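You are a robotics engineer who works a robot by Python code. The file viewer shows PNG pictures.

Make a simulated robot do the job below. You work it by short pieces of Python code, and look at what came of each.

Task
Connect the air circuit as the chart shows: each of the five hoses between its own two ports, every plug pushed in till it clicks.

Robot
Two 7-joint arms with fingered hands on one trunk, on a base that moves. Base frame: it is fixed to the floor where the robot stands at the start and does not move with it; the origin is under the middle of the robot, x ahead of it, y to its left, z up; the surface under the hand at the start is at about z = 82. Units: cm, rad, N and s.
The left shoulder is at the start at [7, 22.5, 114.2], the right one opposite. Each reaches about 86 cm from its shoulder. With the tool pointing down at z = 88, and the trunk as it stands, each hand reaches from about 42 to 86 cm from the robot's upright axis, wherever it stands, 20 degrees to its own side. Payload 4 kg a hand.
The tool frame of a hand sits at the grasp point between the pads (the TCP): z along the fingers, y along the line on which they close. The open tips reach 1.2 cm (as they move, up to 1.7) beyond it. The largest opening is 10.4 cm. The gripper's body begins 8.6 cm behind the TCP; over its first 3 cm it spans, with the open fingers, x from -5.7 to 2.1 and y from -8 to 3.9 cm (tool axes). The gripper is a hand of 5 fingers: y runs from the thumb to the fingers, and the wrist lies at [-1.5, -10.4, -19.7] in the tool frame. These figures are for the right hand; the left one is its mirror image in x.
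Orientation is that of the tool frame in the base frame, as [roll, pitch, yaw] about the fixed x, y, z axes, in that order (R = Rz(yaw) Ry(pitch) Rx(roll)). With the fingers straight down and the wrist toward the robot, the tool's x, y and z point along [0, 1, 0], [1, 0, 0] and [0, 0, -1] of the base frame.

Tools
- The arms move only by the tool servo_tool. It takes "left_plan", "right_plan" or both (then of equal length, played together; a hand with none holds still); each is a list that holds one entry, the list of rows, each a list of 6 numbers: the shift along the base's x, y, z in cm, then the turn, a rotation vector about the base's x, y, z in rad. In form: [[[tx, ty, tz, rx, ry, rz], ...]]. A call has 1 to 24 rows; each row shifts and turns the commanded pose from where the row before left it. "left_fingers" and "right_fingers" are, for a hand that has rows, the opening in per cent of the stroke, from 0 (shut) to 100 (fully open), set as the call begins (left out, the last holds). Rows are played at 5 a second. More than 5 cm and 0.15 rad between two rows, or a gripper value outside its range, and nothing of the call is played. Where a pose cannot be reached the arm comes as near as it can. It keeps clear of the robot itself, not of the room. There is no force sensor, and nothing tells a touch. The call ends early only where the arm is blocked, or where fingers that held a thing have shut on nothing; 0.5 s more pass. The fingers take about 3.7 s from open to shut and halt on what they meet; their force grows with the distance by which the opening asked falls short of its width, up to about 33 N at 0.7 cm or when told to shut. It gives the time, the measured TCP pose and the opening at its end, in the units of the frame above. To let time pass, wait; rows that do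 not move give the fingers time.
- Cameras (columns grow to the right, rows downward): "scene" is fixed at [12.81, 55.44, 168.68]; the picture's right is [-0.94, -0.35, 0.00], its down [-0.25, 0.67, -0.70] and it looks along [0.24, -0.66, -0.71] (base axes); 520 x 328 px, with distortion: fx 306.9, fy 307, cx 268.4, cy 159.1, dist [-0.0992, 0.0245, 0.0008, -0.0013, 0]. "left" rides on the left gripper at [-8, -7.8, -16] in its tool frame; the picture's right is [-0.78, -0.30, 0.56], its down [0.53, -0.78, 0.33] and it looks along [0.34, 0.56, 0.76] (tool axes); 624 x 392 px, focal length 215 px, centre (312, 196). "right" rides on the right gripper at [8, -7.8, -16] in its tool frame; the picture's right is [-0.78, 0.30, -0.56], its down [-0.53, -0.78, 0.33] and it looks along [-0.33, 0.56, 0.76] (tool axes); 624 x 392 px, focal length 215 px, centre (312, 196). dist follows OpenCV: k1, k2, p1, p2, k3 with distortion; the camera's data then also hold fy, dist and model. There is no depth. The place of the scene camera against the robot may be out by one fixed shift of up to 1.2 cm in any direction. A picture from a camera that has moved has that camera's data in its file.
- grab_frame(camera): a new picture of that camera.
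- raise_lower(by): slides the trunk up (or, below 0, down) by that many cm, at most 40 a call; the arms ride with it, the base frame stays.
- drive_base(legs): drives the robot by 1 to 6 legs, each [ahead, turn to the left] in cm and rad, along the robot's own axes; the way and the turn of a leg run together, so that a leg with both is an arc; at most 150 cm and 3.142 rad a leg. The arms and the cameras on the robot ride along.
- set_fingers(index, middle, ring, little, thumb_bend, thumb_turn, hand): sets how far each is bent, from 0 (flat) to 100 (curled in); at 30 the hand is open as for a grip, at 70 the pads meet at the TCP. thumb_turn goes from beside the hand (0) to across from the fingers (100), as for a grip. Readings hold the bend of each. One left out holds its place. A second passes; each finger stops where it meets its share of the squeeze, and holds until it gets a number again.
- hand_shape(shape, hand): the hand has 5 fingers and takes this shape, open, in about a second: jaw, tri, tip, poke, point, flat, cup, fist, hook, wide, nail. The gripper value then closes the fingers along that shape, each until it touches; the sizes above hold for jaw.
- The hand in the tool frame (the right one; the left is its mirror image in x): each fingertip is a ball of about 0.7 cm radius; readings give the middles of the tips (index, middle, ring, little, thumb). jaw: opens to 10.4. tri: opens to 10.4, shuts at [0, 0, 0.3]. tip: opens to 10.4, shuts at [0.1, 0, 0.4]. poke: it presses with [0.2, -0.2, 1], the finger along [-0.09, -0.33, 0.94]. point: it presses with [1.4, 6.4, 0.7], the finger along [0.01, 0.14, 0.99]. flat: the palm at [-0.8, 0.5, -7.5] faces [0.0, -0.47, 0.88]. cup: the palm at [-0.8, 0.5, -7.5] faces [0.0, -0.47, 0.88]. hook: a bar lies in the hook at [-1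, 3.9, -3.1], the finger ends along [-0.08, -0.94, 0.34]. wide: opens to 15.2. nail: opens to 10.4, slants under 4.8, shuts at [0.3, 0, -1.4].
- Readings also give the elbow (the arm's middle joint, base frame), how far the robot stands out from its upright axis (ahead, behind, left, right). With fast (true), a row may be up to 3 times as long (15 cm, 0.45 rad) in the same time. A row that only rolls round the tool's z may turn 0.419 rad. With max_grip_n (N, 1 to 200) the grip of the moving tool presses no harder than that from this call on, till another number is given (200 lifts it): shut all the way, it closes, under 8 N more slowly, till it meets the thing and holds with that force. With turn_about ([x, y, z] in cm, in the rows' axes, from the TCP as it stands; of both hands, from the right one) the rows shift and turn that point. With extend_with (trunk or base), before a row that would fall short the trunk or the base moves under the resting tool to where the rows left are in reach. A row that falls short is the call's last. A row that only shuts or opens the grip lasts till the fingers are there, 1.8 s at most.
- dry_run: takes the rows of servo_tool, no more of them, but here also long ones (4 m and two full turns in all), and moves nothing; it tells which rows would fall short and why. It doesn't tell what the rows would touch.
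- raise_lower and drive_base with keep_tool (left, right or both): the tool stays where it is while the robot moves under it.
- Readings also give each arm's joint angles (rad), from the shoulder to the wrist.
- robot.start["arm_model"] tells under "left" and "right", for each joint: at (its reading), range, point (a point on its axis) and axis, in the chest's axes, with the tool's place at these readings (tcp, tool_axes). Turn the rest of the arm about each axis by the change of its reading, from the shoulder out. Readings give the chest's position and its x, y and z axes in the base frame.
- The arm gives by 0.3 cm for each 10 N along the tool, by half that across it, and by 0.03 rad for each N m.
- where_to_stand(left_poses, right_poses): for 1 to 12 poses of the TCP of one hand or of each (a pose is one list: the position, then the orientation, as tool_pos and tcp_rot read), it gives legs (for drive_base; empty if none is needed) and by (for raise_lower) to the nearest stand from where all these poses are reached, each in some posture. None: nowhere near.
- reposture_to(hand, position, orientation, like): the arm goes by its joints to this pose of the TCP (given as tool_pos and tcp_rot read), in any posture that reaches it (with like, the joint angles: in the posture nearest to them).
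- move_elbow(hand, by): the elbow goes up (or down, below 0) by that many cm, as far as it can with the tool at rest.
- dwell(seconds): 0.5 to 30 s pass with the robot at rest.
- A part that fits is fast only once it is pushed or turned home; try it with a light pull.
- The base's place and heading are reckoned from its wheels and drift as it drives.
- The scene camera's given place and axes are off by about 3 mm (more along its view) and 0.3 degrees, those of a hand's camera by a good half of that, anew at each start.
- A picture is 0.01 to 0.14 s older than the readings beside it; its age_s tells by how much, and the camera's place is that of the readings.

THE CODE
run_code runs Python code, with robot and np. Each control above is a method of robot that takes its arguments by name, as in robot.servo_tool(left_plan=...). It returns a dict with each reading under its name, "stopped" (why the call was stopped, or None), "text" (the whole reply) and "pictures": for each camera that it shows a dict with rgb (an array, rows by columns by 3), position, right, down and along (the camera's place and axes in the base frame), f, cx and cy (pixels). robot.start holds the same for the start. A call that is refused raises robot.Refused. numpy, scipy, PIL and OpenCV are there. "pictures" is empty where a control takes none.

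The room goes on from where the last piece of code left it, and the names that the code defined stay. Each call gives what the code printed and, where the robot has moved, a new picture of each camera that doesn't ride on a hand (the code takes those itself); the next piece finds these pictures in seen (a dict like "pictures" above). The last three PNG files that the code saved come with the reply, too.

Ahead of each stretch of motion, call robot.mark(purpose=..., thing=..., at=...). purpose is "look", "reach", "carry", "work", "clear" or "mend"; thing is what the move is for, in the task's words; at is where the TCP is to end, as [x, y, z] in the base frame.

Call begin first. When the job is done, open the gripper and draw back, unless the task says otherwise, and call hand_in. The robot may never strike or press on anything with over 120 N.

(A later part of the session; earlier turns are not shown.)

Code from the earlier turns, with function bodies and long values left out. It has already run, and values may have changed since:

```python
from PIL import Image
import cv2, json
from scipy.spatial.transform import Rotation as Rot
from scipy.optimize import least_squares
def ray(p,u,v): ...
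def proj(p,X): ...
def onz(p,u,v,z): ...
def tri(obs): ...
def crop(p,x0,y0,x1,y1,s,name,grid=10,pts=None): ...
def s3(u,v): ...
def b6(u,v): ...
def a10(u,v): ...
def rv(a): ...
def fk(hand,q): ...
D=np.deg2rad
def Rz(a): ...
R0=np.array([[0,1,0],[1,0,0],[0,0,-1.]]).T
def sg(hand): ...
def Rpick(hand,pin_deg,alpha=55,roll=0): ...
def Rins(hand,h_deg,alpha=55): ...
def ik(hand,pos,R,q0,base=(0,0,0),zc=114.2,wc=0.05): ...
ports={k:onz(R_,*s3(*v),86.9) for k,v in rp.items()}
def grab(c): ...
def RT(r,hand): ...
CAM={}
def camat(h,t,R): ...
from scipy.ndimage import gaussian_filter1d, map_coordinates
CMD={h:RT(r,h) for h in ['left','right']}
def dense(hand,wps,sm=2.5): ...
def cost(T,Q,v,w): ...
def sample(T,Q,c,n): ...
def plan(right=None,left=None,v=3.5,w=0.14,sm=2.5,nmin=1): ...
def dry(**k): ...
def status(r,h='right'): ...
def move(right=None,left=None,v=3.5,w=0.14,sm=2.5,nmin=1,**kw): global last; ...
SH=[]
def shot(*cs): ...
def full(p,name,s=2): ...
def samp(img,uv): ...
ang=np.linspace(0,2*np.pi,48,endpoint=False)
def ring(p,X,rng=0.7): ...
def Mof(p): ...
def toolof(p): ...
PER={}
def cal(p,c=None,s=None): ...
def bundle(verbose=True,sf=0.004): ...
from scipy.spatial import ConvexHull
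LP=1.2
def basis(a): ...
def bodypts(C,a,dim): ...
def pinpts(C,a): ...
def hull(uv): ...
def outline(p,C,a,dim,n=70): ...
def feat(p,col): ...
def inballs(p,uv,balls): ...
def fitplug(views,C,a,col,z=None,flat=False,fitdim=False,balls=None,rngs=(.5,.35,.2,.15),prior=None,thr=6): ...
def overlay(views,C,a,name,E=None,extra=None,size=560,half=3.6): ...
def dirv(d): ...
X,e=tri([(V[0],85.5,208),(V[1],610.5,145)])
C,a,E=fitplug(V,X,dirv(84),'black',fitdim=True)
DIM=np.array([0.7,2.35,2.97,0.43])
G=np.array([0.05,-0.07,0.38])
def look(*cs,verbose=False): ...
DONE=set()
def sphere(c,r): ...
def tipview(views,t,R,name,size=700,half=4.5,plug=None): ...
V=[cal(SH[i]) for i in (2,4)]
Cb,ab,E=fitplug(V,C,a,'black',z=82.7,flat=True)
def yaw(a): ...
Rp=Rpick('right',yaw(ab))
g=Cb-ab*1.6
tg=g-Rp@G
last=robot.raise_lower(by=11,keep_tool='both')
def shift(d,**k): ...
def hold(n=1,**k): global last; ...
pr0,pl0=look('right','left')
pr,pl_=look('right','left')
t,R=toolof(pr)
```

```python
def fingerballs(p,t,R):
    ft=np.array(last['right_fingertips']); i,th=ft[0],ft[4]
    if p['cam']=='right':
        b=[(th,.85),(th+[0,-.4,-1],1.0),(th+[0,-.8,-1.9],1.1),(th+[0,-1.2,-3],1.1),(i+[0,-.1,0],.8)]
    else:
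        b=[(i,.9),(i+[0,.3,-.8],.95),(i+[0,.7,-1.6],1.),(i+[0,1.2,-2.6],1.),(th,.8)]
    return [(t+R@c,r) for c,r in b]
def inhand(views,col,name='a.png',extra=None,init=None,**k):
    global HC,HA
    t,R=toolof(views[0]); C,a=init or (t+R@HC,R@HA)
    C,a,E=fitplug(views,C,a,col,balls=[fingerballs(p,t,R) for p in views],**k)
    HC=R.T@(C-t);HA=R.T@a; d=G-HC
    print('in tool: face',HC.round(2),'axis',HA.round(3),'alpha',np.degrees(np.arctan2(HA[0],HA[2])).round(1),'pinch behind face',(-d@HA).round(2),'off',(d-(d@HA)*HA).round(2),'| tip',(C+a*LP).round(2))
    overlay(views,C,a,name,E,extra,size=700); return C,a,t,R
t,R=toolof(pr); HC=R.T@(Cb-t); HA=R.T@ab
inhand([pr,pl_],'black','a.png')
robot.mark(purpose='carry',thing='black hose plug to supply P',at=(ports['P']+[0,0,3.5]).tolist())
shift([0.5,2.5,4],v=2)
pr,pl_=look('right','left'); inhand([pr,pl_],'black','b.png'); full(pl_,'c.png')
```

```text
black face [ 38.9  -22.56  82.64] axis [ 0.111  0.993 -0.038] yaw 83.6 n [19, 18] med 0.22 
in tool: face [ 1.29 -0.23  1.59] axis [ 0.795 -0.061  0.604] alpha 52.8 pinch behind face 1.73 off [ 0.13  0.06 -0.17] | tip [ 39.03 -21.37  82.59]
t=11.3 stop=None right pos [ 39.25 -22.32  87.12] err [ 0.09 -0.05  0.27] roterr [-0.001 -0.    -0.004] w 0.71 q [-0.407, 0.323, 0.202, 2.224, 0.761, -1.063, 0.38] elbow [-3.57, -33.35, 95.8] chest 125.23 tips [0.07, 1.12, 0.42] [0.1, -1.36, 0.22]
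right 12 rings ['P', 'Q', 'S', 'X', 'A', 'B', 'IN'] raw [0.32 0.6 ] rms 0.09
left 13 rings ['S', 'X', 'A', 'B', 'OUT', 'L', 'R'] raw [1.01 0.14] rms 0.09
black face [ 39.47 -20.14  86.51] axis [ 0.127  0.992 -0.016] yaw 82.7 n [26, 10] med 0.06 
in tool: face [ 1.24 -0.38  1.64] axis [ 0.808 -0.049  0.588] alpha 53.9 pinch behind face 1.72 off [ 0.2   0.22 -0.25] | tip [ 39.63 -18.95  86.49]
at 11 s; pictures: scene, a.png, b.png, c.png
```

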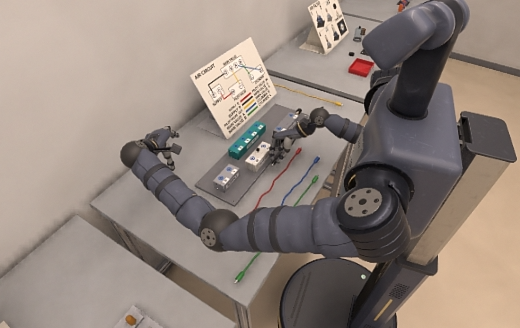

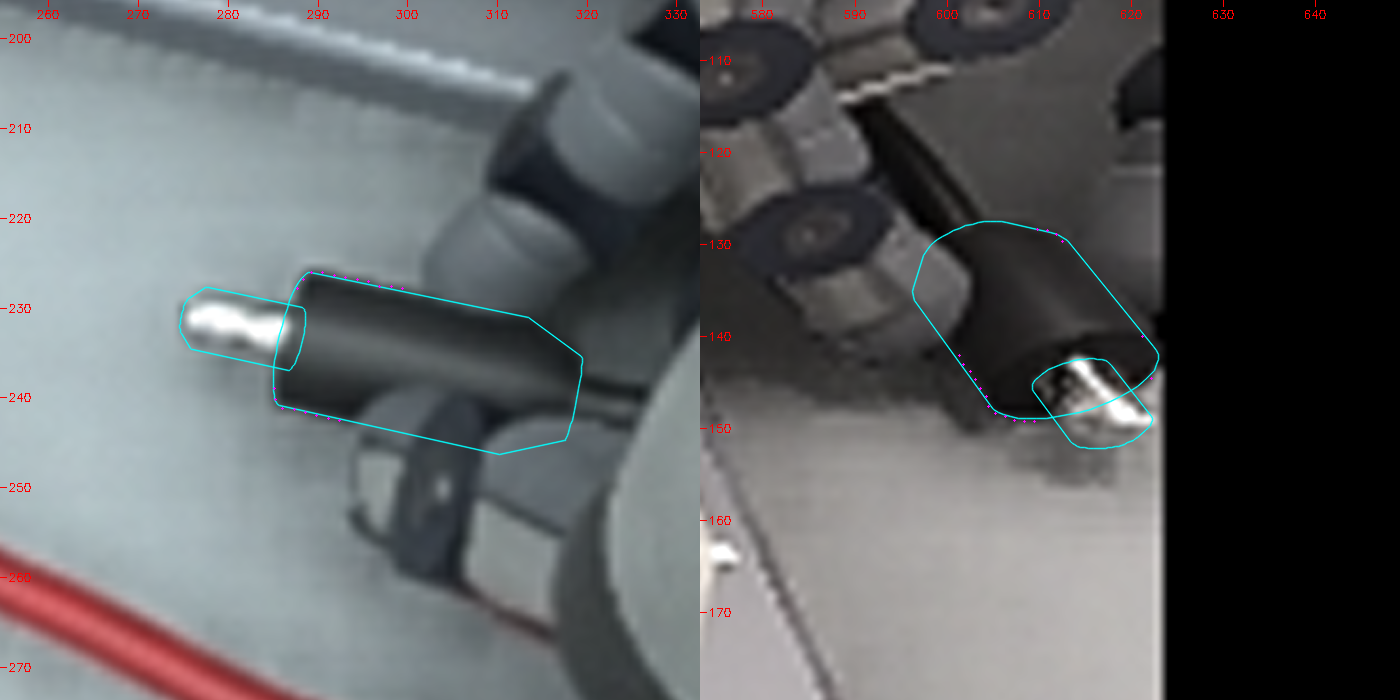

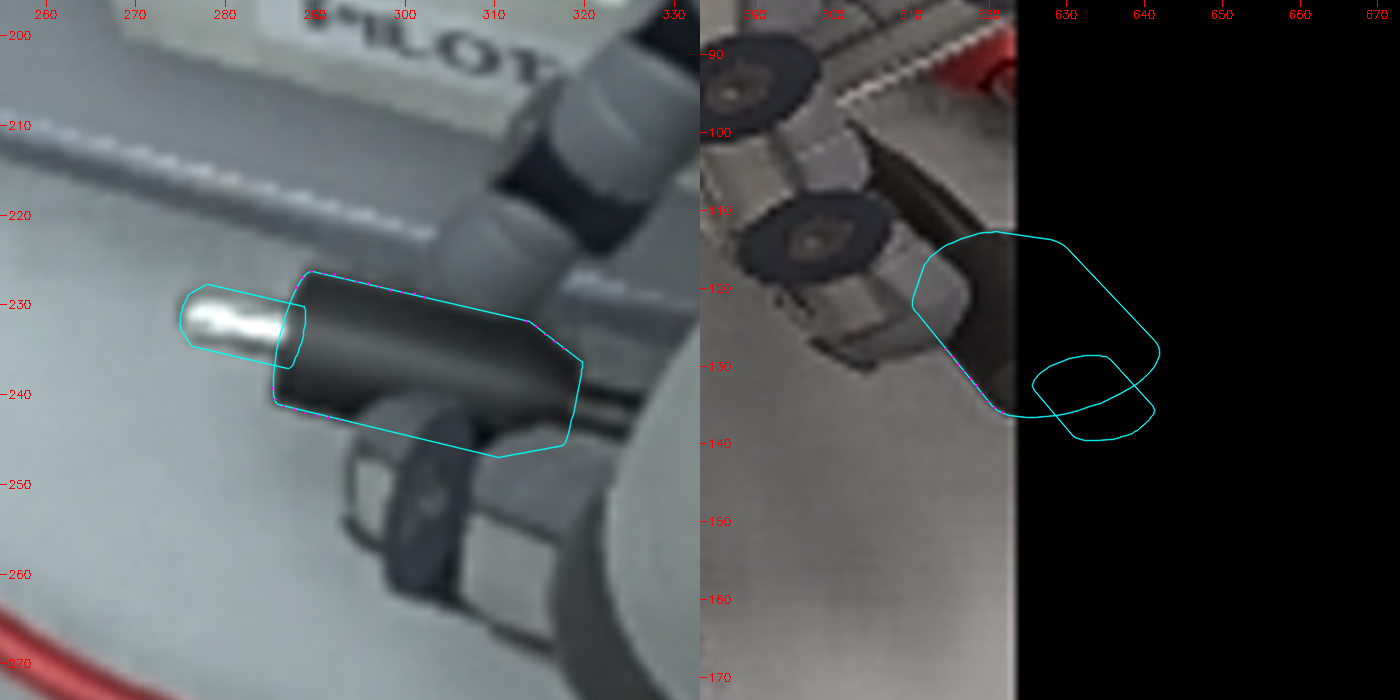

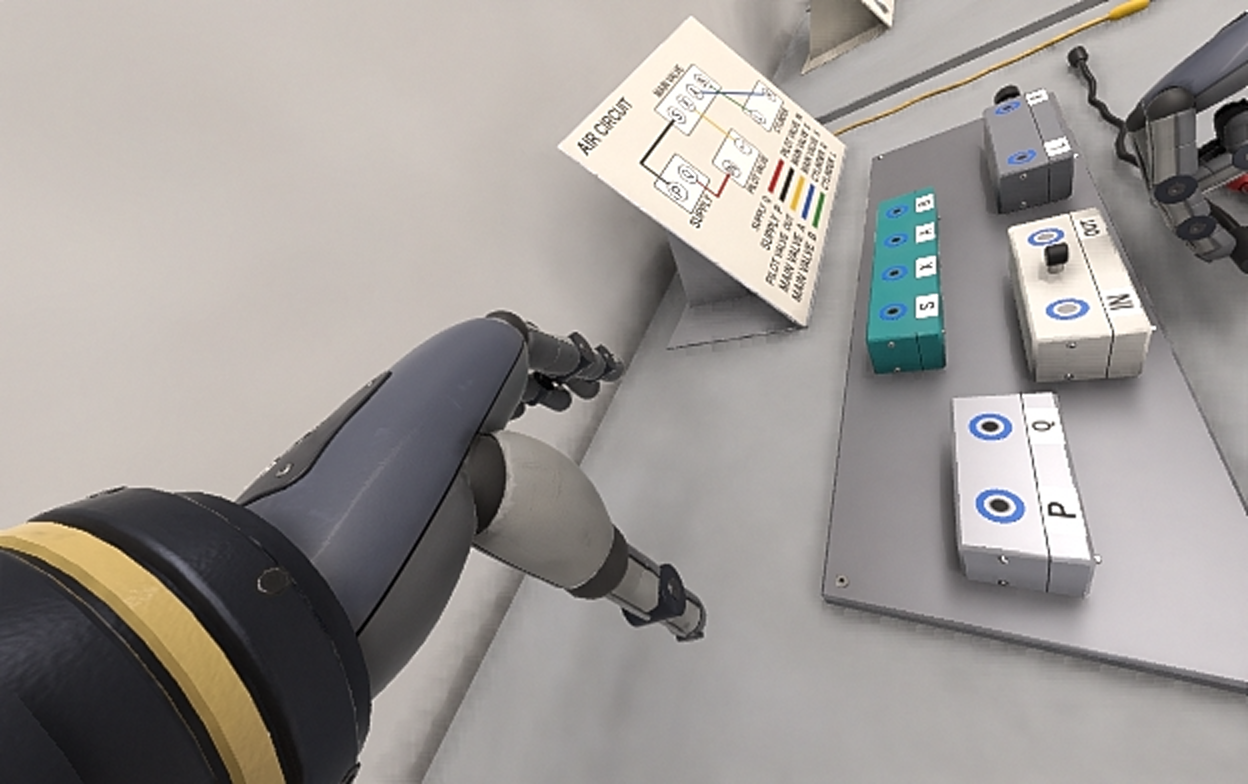

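```python
DN=np.array([0,0,-1.])
def align(a,b):
    c=np.cross(a,b); n=np.linalg.norm(c); return rv(c/n*np.arctan2(n,a@b)) if n>1e-9 else np.eye(3)
def Rup(h):
    R=Rins('right',h); return align(R@HA,DN)@R
def mix(Ra,Rb,s): return rv(Rot.from_matrix(Rb@Ra.T).as_rotvec()*s)@Ra
HB=[('cam',[8,-7.8,-16],1.8),('cam',[8.6,-8.9,-17.5],2.),('wrist',[-1.5,-10.4,-19.7],5.2),('cuff',[-1.5,-5.5,-13],3.8),('palm',[1,1.5,-7],1.5),('palm',[-4.3,1,-7.5],1.5),('curl',[-1.1,1,-2.2],.9),('curl',[-2.7,1,-2.7],.9),('curl',[-4.2,1,-3.7],.9),('thumb',[.5,-3.5,-6],1.7),('thumb',[0,-3,-2.5],1.),('index',[.3,3,-2.5],1.),('tips',[0,1.4,.4],.7),('tips',[0,-1.4,.4],.7)]
uu=dirv(80.05); vv=dirv(-9.95)
def boxd(X,c,h):
    d=X-c; q=np.abs(np.c_[d@vv,d@uu,d[:,2]])-h; return np.linalg.norm(np.maximum(q,0),axis=1)+np.minimum(q.max(1),0)
def obst(X):
    o={'table':X[:,2]-82}
    for n,a,b,hl in (('supply','P','Q',4.8),('main','S','B',10),('pilot','IN','OUT',6.6),('cyl','L','R',7.5)):
        c=(ports[a]+ports[b])/2-vv*.8; c[2]=84.6; o[n]=boxd(X,c,np.array([2.7,hl,2.6]))
    o['button']=np.linalg.norm(X-[46.9,-23.2,88.1],axis=1)-.9
    o['rod']=np.linalg.norm(X-[41,-57,85.5],axis=1)-1.5
    c0=np.array([63.8,-30.5,82.3]); e1=-uu; e2=np.array([14.4,-2.6,26.5]); l2=np.linalg.norm(e2); e2=e2/l2; d=X-c0
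    o['chart']=np.linalg.norm(d-np.outer(np.clip(d@e1,0,42),e1)-np.outer(np.clip(d@e2,0,l2),e2),axis=1)
    tl,Rl=CMD['left']; LB=[(np.array(c)*[-1,1,1],r) for _,c,r in HB[:6]]+[([0,-6,0],1),([0,-4.5,-4],1.5),([0,6,0],1),([3,6,0],1.5),([1,4,-4],2.5)]
    o['left']=np.min([np.linalg.norm(X-tl-Rl@c,axis=1)-r for c,r in LB],0)
    el=np.array(last['left_elbow']); wl=tl+Rl@[1.5,-10.4,-19.7]; sl=np.array(last['chest position'])+np.array([7,22.5,0])@np.array(last['chest axes'])
    o['leftarm']=np.min([np.linalg.norm(X-(el+(e-el)*s),axis=1)-5.5 for e in (wl,sl) for s in np.linspace(0,1,8)],0)
    for k in DONE: o['plug'+k]=np.min([np.linalg.norm(X-ports[k]-[0,0,z],axis=1)-.7 for z in (.5,1.5,2.4)],0)
    return o
def clear(wps,sm=2.5,lim=3,**k):
    rows,Ts,Qs=plan(right=wps,v=1,w=.05,sm=sm)['right']; best={}
    for n,c,r in HB:
        for k,d in obst(Ts+Qs.apply(c)).items():
            if k not in best or d.min()-r<best[k][0]: best[k]=(round(float(d.min()-r),1),n,round(d.argmin()/len(d),2))
    print('clearance',{k:v for k,v in best.items() if v[0]<lim})
OFF=toolof(pr)[0]-CMD['right'][0]; print(OFF)
def above(k,R,gap): return ports[k]+[0,0,gap]-R@(HC+HA*LP)-OFF
Ri=Rup(-10); Rc=CMD['right'][1]
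W=[([39.5,-14,91],mix(Rc,Ri,.2)),([43,-6,93],mix(Rc,Ri,.55)),(above('P',Ri,3.5)-[1,0,0],mix(Rc,Ri,.97)),(above('P',Ri,1.5),Ri)]
clear(W); dry(right=W)
move(right=W)
pr,pl_,ps=look('right','left','scene'); C,a,t,R=inhand([pr,pl_],'black','a.png',extra=ports['P']); full(pl_,'b.png'); crop(ps,160,70,350,240,6,'c.png')
```

```text
[0.343 0.141 0.288]
clearance {'pilot': (1.3, 'index', np.float64(0.0))}
rows 17 every row is in reach
right fingertips at the last pose, as now bent (base frame): [[53.9, -4.7, 91.5], [49.1, -5.4, 95.9], [49.6, -5.8, 97.6], [49.8, -6.1, 98.8], [53.5, -7.0, 91.4]]
t=15.3 stop=None right pos [53.3  -5.7  91.63] err [-0.09  0.23  0.07] roterr [ 0.006 -0.002  0.004] w 0.72 q [0.34, 0.541, -0.827, 2.018, 0.168, -0.763, -0.607] elbow [17.94, -38.09, 98.31] chest 125.24 tips [0.7, -0.22, 0.02] [-0.2, -0.01, -0.14]
left 15 rings ['S', 'X', 'A', 'B', 'OUT', 'L', 'R'] raw [1.03 0.11] rms 0.1
black face [55.4  -4.83 90.65] axis [ 0.623  0.51  -0.593] yaw 39.3 n [5, 24] med 0.11 
in tool: face [-0.19  0.93  2.19] axis [0.195 0.574 0.795] alpha 13.8 pinch behind face 1.96 off [ 0.62  0.13 -0.24] | tip [56.15 -4.22 89.94]
at 16 s; pictures: scene, a.png, b.png, c.png
```

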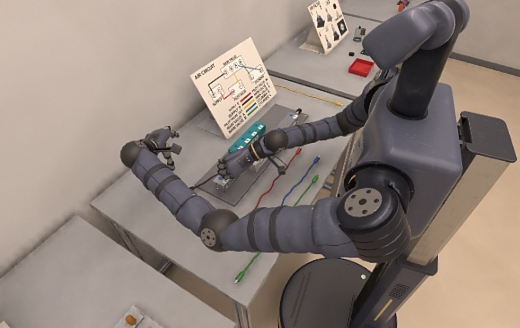

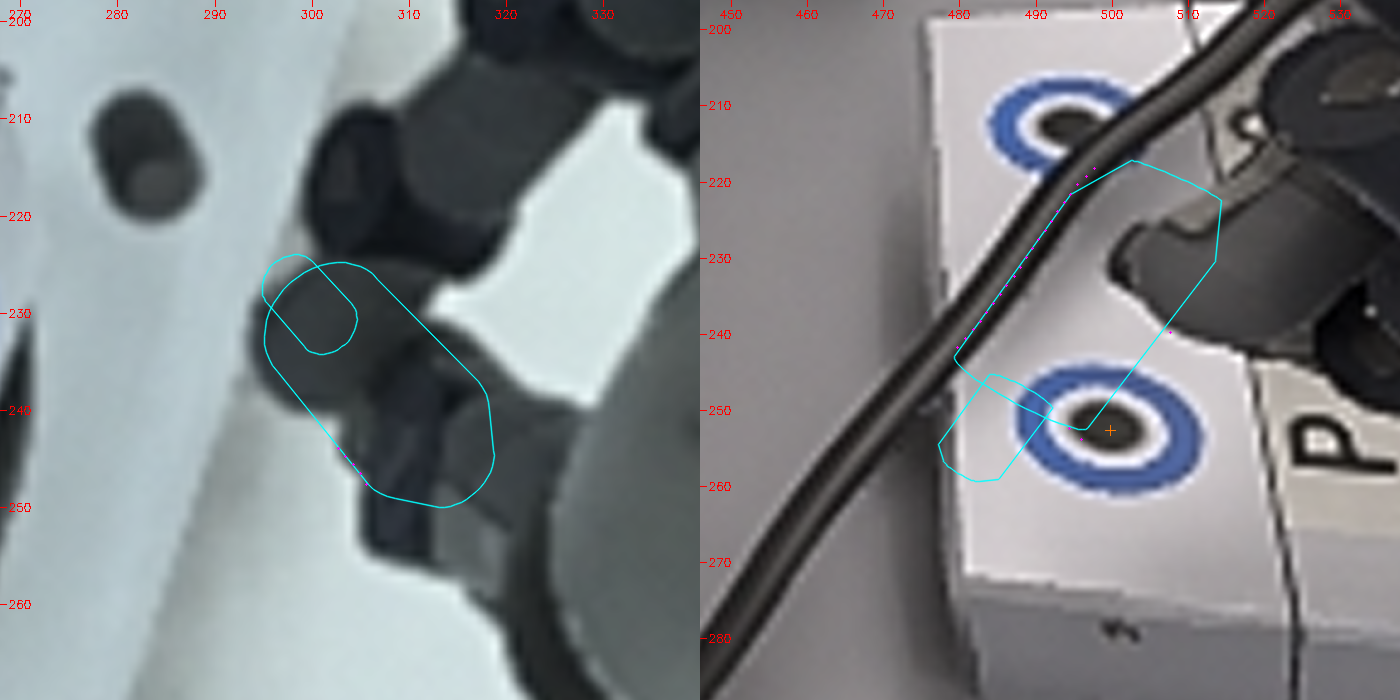

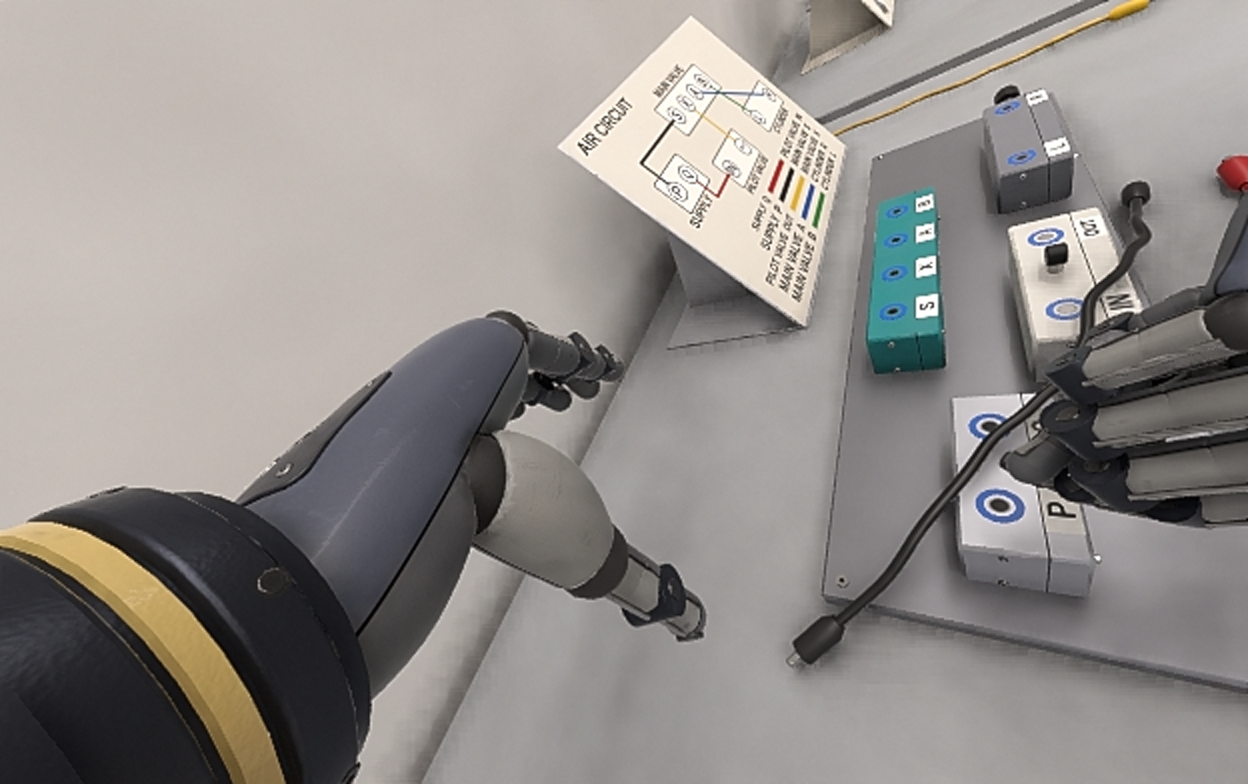

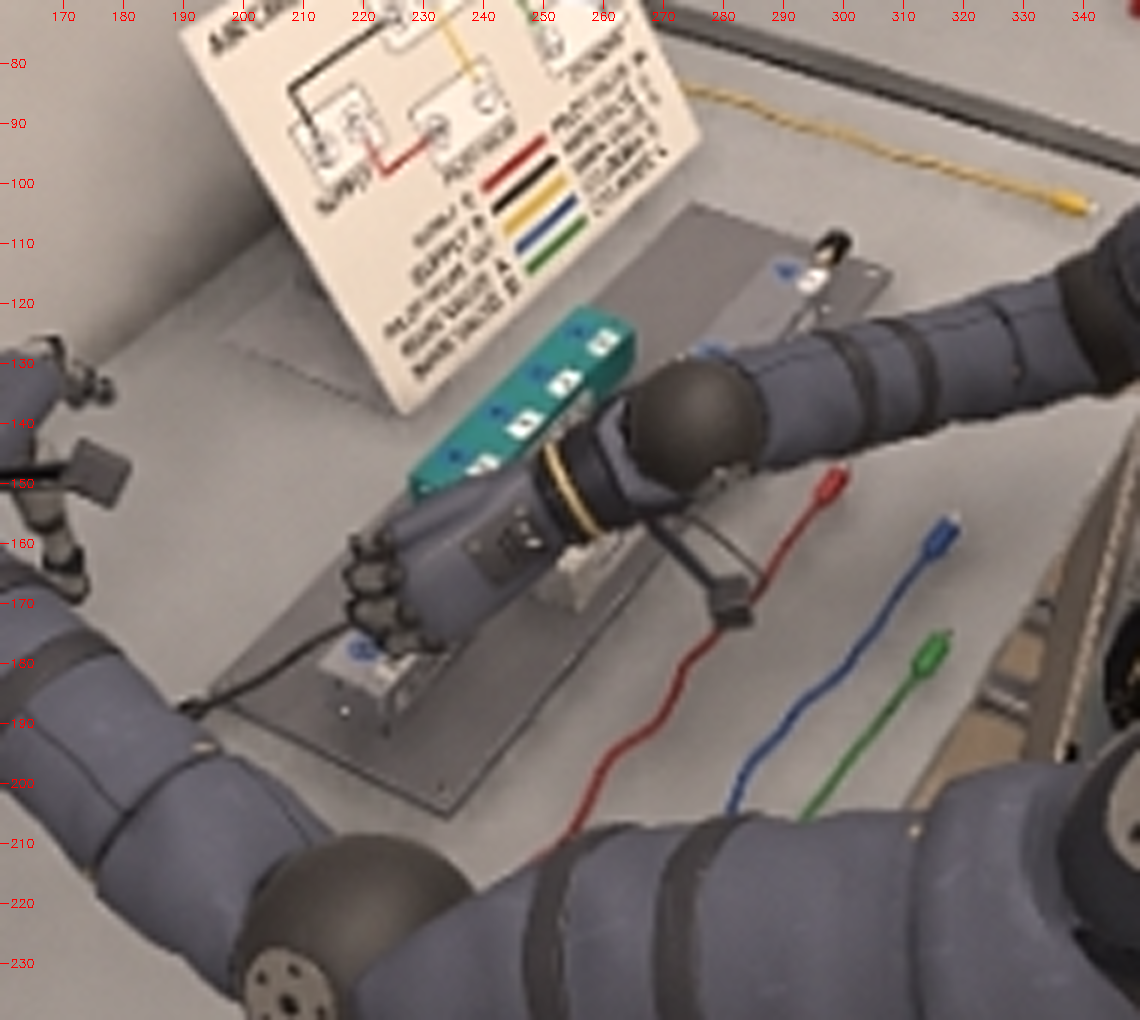

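```python
def s2(u,v): return ((u+.5)/2-.5,(v+.5)/2-.5)
def lying(views,face,back,col,name='a.png',z=82.7,**k):
    A=onz(views[0],*face,z);B=onz(views[0],*back,z)
    C,a,E=fitplug(views,A,A-B,col,z=z,flat=True,**k); overlay(views,C,a,name,E); return C,a
C1,a1=lying([pl_],s2(803,652),s2(840,620),'black','a.png')
C2,a2=lying([pl_],s2(1133,188),s2(1137,202),'black','b.png')
p4=cal(SH[4]);p3=cal(SH[3]);p2=cal(SH[2]);p1=cal(SH[1])
print('board corners',tri([(p4,*s3(1235,895)),(p3,*s3(685,401)),(p1,*s3(1148,744))]),tri([(p3,*s3(500,596)),(p1,*s3(1262,1107))]))
print([onz(p4,*s3(*q),82.7) for q in [(1620,232),(1868,770)]])
full(pr,'c.png')
```

```text
black face [65.44  0.35 82.7 ] axis [ 0.762  0.648 -0.001] yaw 40.4 n [50] med 0.2 
black face [ 37.93 -36.04  82.7 ] axis [-0.331 -0.943  0.   ] yaw -109.4 n [30] med 0.1 
board corners (array([63.867, -3.002, 82.98 ]), [array([-0.4, -0.8]), array([-0.2,  0.5]), array([-0.4, -0.1])]) (array([46.376,  0.178, 82.887]), [array([-0.1,  0. ]), array([ 0. , -0.1])])
[array([ 38.247, -44.477,  82.7  ]), array([44.855, -7.595, 82.7  ])]
at 16 s; pictures: a.png, b.png, c.png
```

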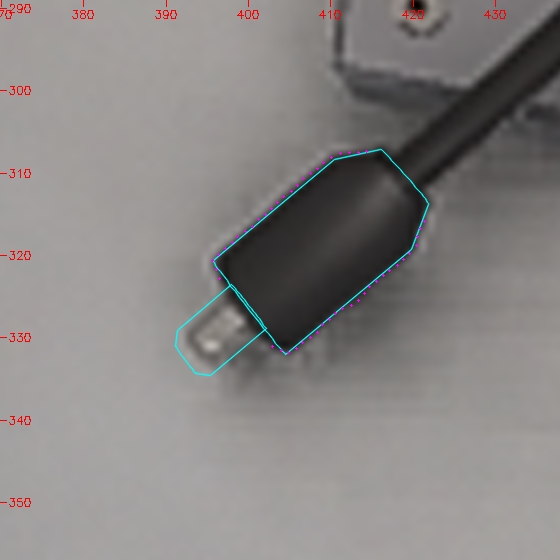

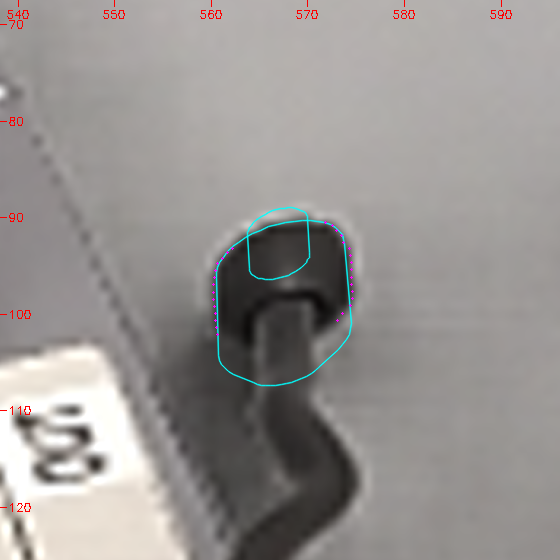

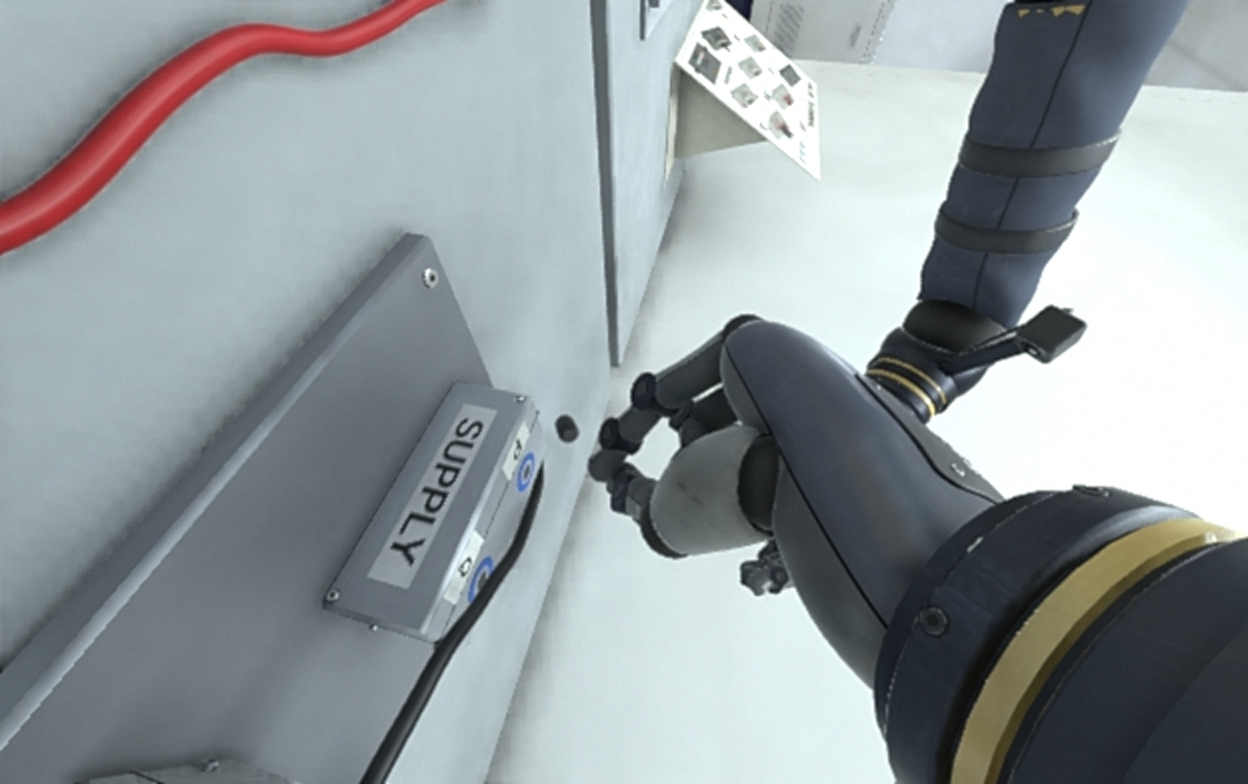

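```python
pr,pl_,ps=look('right','left','scene')
print(proj(pr,[C1,C1-3*a1]))
C1,a1,E=fitplug([pl_,pr],C1+[0,0,.1],a1-[0,0,.25],'black',rngs=(.7,.5,.3,.2,.15)); overlay([pl_,pr,ps],C1,a1,'a.png',E)
full(pr,'b.png'); crop(pr,270,180,370,280,10,'c.png')
g_=robot.grab_frame(camera='scene'); print(g_['text'])
```

```text
left 18 rings ['S', 'X', 'A', 'B', 'OUT', 'L', 'R'] raw [1.03 0.12] rms 0.09
[[267.629 207.753]
 [259.605 213.737]]
black face [65.35  0.18 82.52] axis [ 0.779  0.464 -0.422] yaw 30.8 n [49, 25] med 0.21 
Traceback (most recent call last):
  File "code17", line 4, in <module>
    C1,a1,E=fitplug([pl_,pr],C1+[0,0,.1],a1-[0,0,.25],'black',rngs=(.7,.5,.3,.2,.15)); overlay([pl_,pr,ps],C1,a1,'a.png',E)
                                                                                       ~~~~~~~^^^^^^^^^^^^^^^^^^^^^^^^^^^^^
  File "code11", line 60, in overlay
    for q in T(E[j][0]) if len(E[j][0]) else []: cv2.circle(im,tuple(q.tolist()),1,(255,0,255),-1)
                               ~^^^
IndexError: list index out of range
at 16 s; pictures: none, as the robot has not moved
```

```python
pri=lambda c,b:np.array([(min((c+b*LP)[2]-.25,c[2]-.7*np.hypot(b[0],b[1]))-82.0)/.02]*4)
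C1,a1,E=fitplug([pl_],C1+[0,0,.2],dirv(35)-[0,0,.35],'black',prior=pri); overlay([pl_,pr,ps],C1,a1,'a.png')
full(pr,'b.png'); crop(pr,270,180,370,280,10,'c.png')
print(onz(pr,283,214,82.7),ray(pr,283,214))
```

```text
black face [65.31  0.26 82.74] axis [ 0.779  0.475 -0.41 ] yaw 31.4 n [51] med 0.19 
[75.01  3.05 82.7 ] (array([ 34.528, -10.409,  94.162]), array([ 0.916,  0.305, -0.259]))
at 16 s; pictures: a.png, b.png, c.png
```

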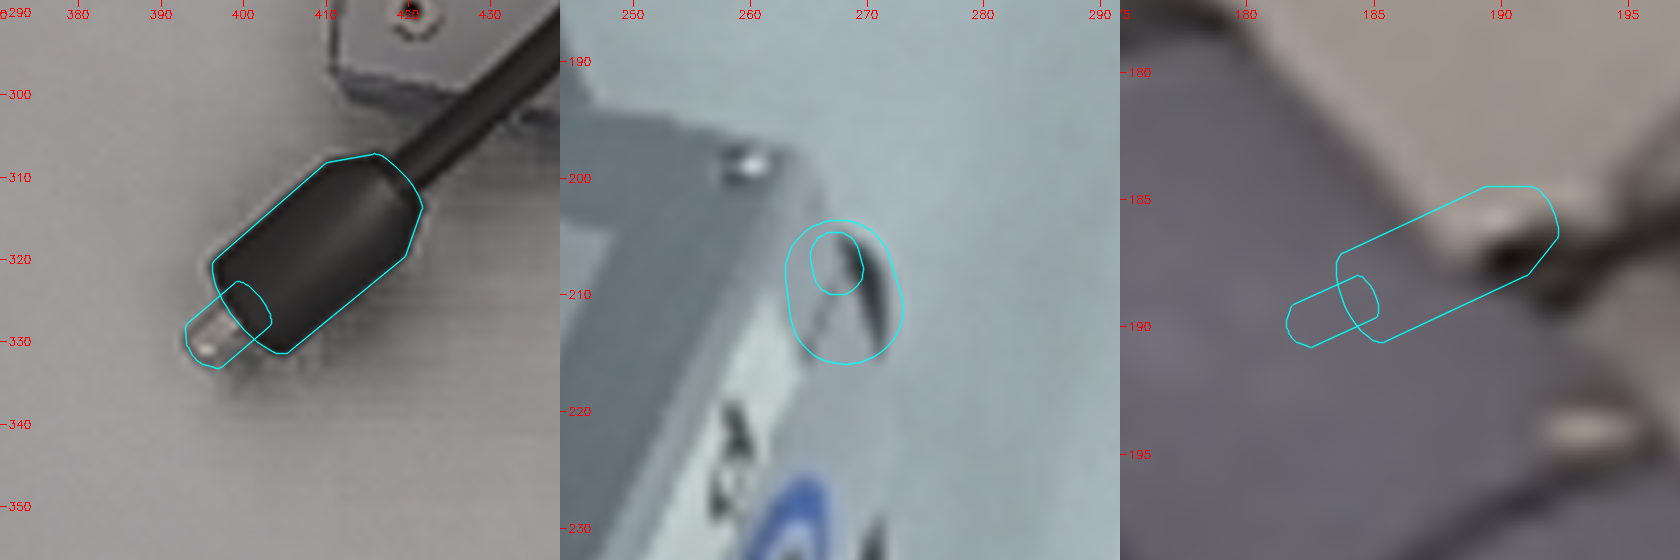

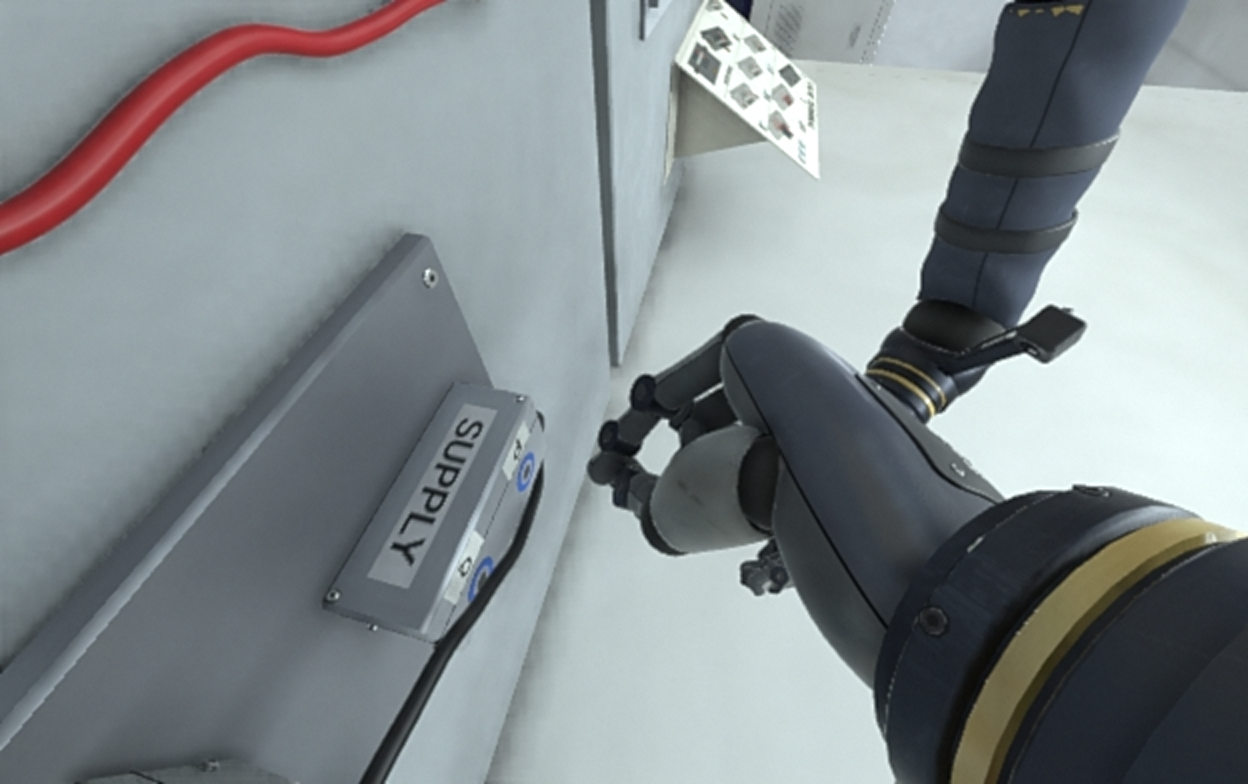

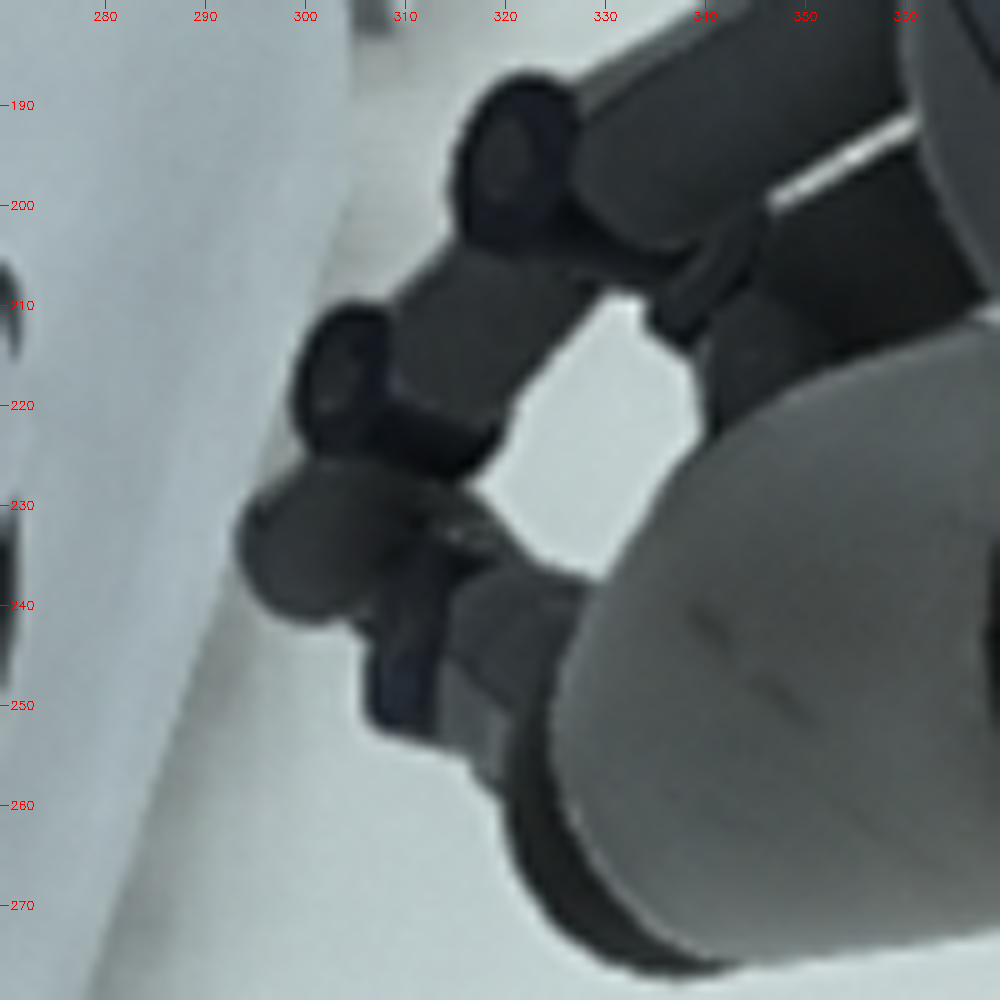

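```python
def Rgrasp(a,alpha=55,roll=0):
    ah=np.array([a[0],a[1],0]); ah/=np.linalg.norm(ah); return align(ah,a)@Rpick('right',yaw(a),alpha,roll)
Rl=rv([D(-27),0,0])@Rz(D(-73))@R0; tl=np.array([58,19,110])-Rl@CAM['left']['pos']
c=camat('left',tl,Rl); print(tl,{k:tuple(proj(c,v+[0,0,1]).round(0).astype(int).tolist()) for k,v in ports.items()},proj(c,[[39,-24,83],[34,-34,83],[31,-69,83],C1]))
OFF=toolof(pr)[0]-CMD['right'][0]; print(OFF)
Rp=Rgrasp(a1); g=C1-1.6*a1; tg=g-Rp@G
W=[([57,-4,94],mix(CMD['right'][1],Rp,.35)),(tg+[-.5,-.5,7],mix(CMD['right'][1],Rp,.95)),(tg+[0,0,2.2]-OFF,Rp)]
old=CMD['left']; CMD['left']=(tl,Rl); clear(W,lim=8); CMD['left']=old
dry(right=W,left=[(tl,Rl)])
robot.mark(purpose='mend',thing='dropped black hose plug',at=tg.tolist())
move(right=W,left=[(tl,Rl)],right_fingers=30,max_grip_n=8)
pr,pl_=look('right','left'); t,R=toolof(pr)
V=[pr,pl_,cal(SH[18])]
C1,a1,E=fitplug(V,C1,a1,'black',balls=[fingerballs(pr,t,R),fingerballs(pl_,t,R),[]]); overlay(V,C1,a1,'a.png',E)
print('pinch',t+R@G,'goal',C1-1.6*a1); tipview([pr,pl_],t,R,'b.png',plug=(C1,a1)); full(pl_,'c.png')
```

```text
[67.707  7.097 98.126] {'P': (467, 180), 'Q': (463, 157), 'S': (425, 129), 'X': (425, 117), 'A': (425, 106), 'B': (426, 97), 'IN': (491, 116), 'OUT': (482, 95), 'L': (473, 73), 'R': (467, 58)} [[546.968 108.323]
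 [551.32   76.59 ]
 [493.501  42.457]
 [396.874 260.177]]
[-0.005  0.436  0.164]
clearance {'table': (2.7, 'tips', np.float64(0.98)), 'supply': (3.2, 'curl', np.float64(0.98)), 'left': (-0.0, 'cam', np.float64(0.98)), 'leftarm': (6.2, 'cam', np.float64(0.73))}
rows 20 every row is in reach
left fingertips at the last pose, as now bent (base frame): [[68.6, 1.8, 100.4], [70.2, 2.1, 100.1], [71.9, 2.7, 100.3], [73.2, 4.2, 101.7], [65.7, 12.0, 95.4]]
right fingertips at the last pose, as now bent (base frame): [[64.4, -0.2, 86.2], [62.3, -1.7, 91.6], [60.7, -2.5, 91.9], [59.5, -3.0, 92.2], [64.0, -1.4, 86.2]]
t=20.0 stop=None right pos [64.09 -0.87 85.96] err [0.09 0.18 0.16] roterr [-0.005 -0.003 -0.007] w 2.91 q [0.82, -0.166, -0.843, 0.963, -0.183, -1.634, 1.817] elbow [31.21, -15.33, 104.42] chest 125.23 tips [0.02, 2.23, 0.39] [-0.03, -2.31, 0.31]
t=20.0 stop=None left pos [67.47  7.12 98.15] err [-0.24  0.02  0.02] roterr [ 0.007 -0.002  0.003] w 10.36 q [0.986, 0.22, -0.438, 0.796, 1.525, -1.326, -1.147] elbow [35.01, 28.99, 108.66] chest 125.23 tips [-0.61, 5.8, 0.32] [-0.01, -5.88, 0.14]
right 20 rings ['S', 'X'] raw [-0.19 -0.73] rms 0.07
black face [65.3   0.35 82.77] axis [ 0.776  0.522 -0.354] yaw 33.9 n [40, 26, 50] med 0.31 
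pinch [64.233 -0.686 85.652] goal [64.056 -0.481 83.338]
at 20 s; pictures: scene, a.png, b.png, c.png
```

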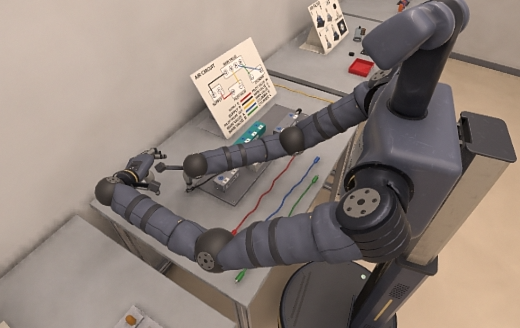

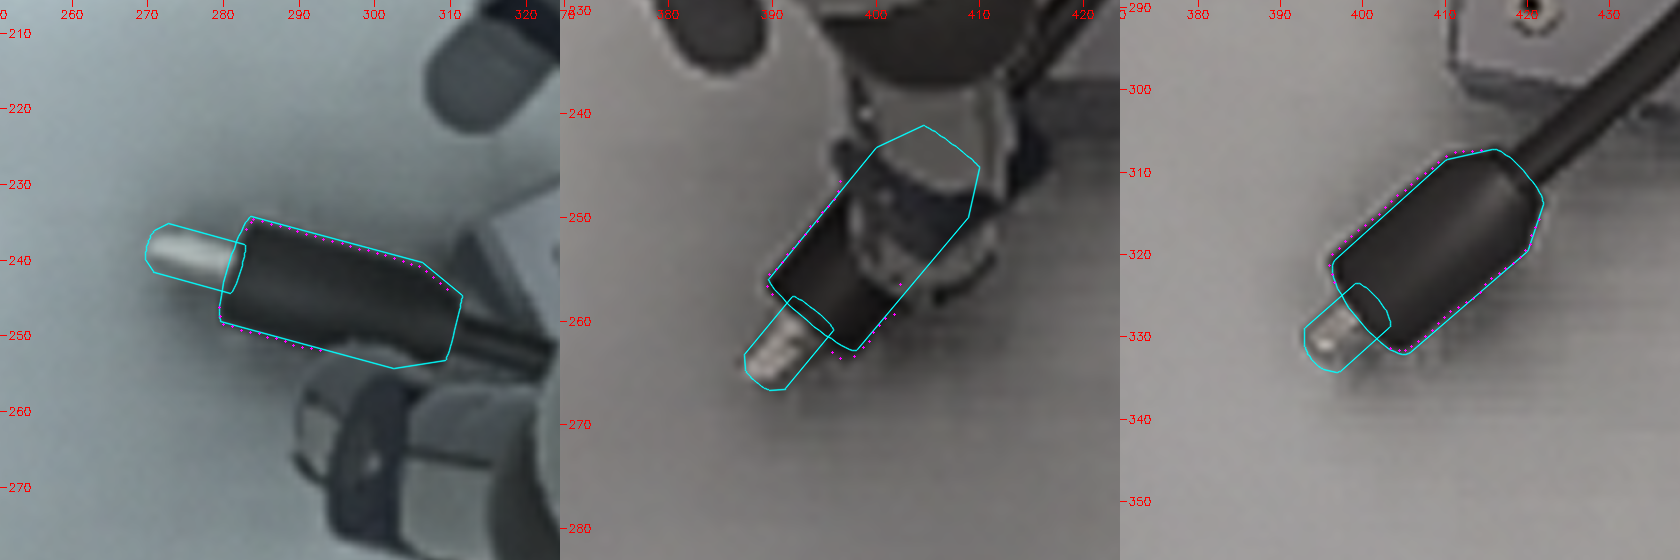

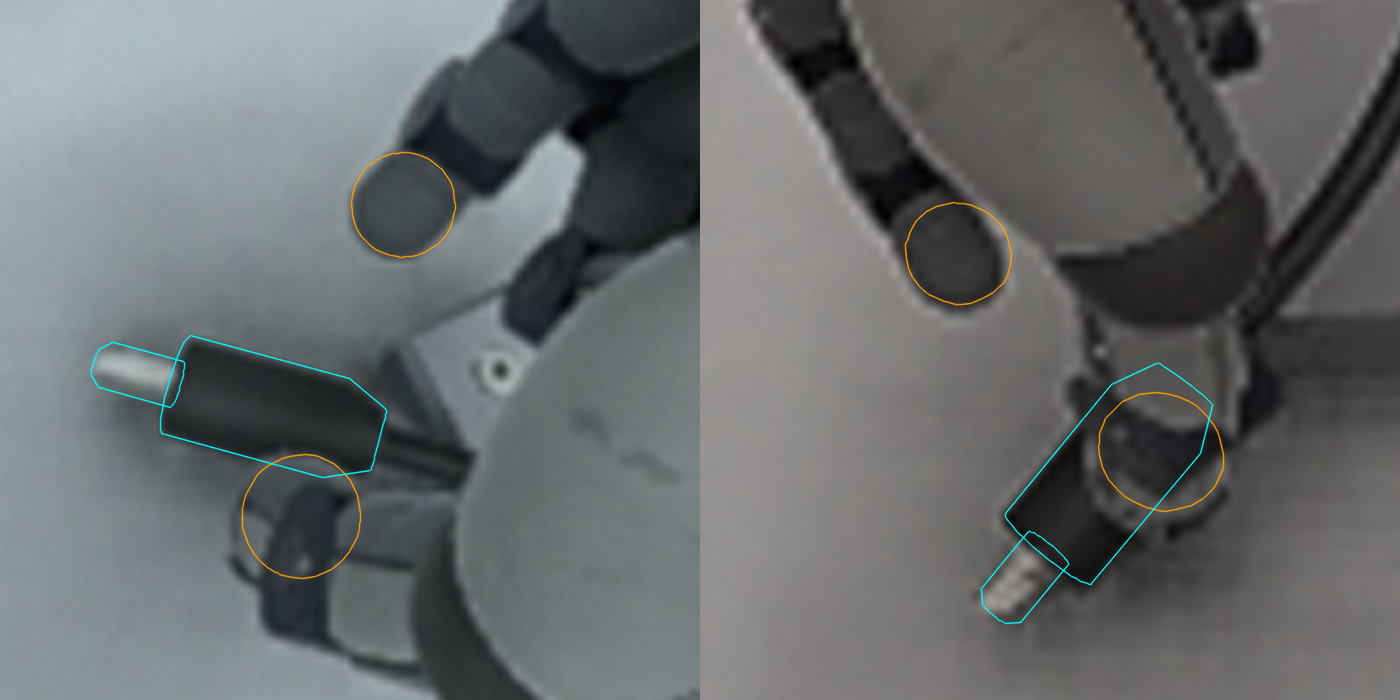

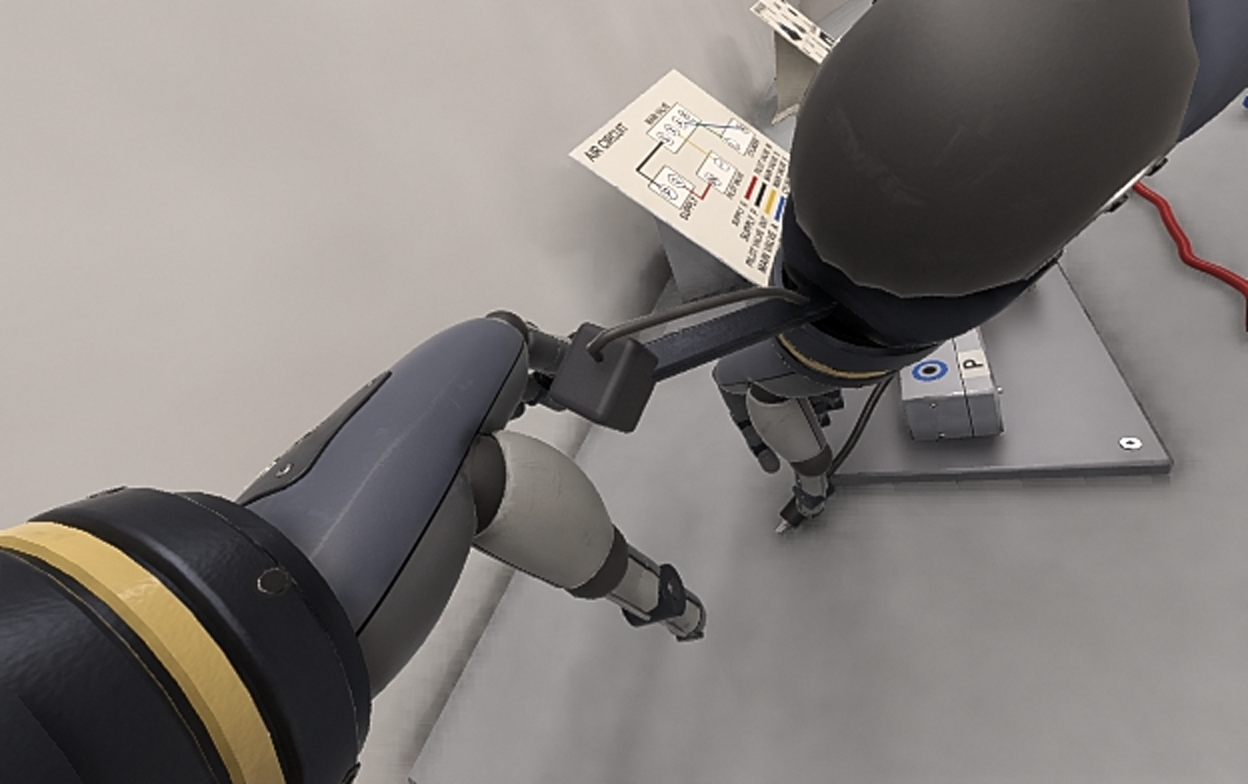

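```python
tl_,Rl_=toolof(pl_)
for dz in (0,-1.2,-2.4):
    print(pr['position']+[0,0,dz], Rl_.T@(pr['position']+[0,0,dz]-tl_), Rl_.T@(pr['position']-1.6*pr['along']+[0,0,dz]-tl_))
print(proj(pl_,[pr['position'],pr['position']-1.6*pr['along'],pr['position']-3*pr['along']]))
ps=look('scene'); crop(ps,90,130,230,220,9,'a.png',pts=proj(ps,np.array([pr['position'],pl_['position']])+[-.6,.5,0]))
```

```text
[ 64.384   8.621 103.253] [-3.341  0.097 -5.137] [-3.466 -0.192 -6.706]
[ 64.384   8.621 102.053] [-3.185 -0.419 -4.065] [-3.31  -0.707 -5.634]
[ 64.384   8.621 100.853] [-3.029 -0.935 -2.993] [-3.154 -1.223 -4.561]
[[312.412 194.156]
 [300.867 187.94 ]
 [288.481 181.271]]
at 20 s; pictures: a.png
```

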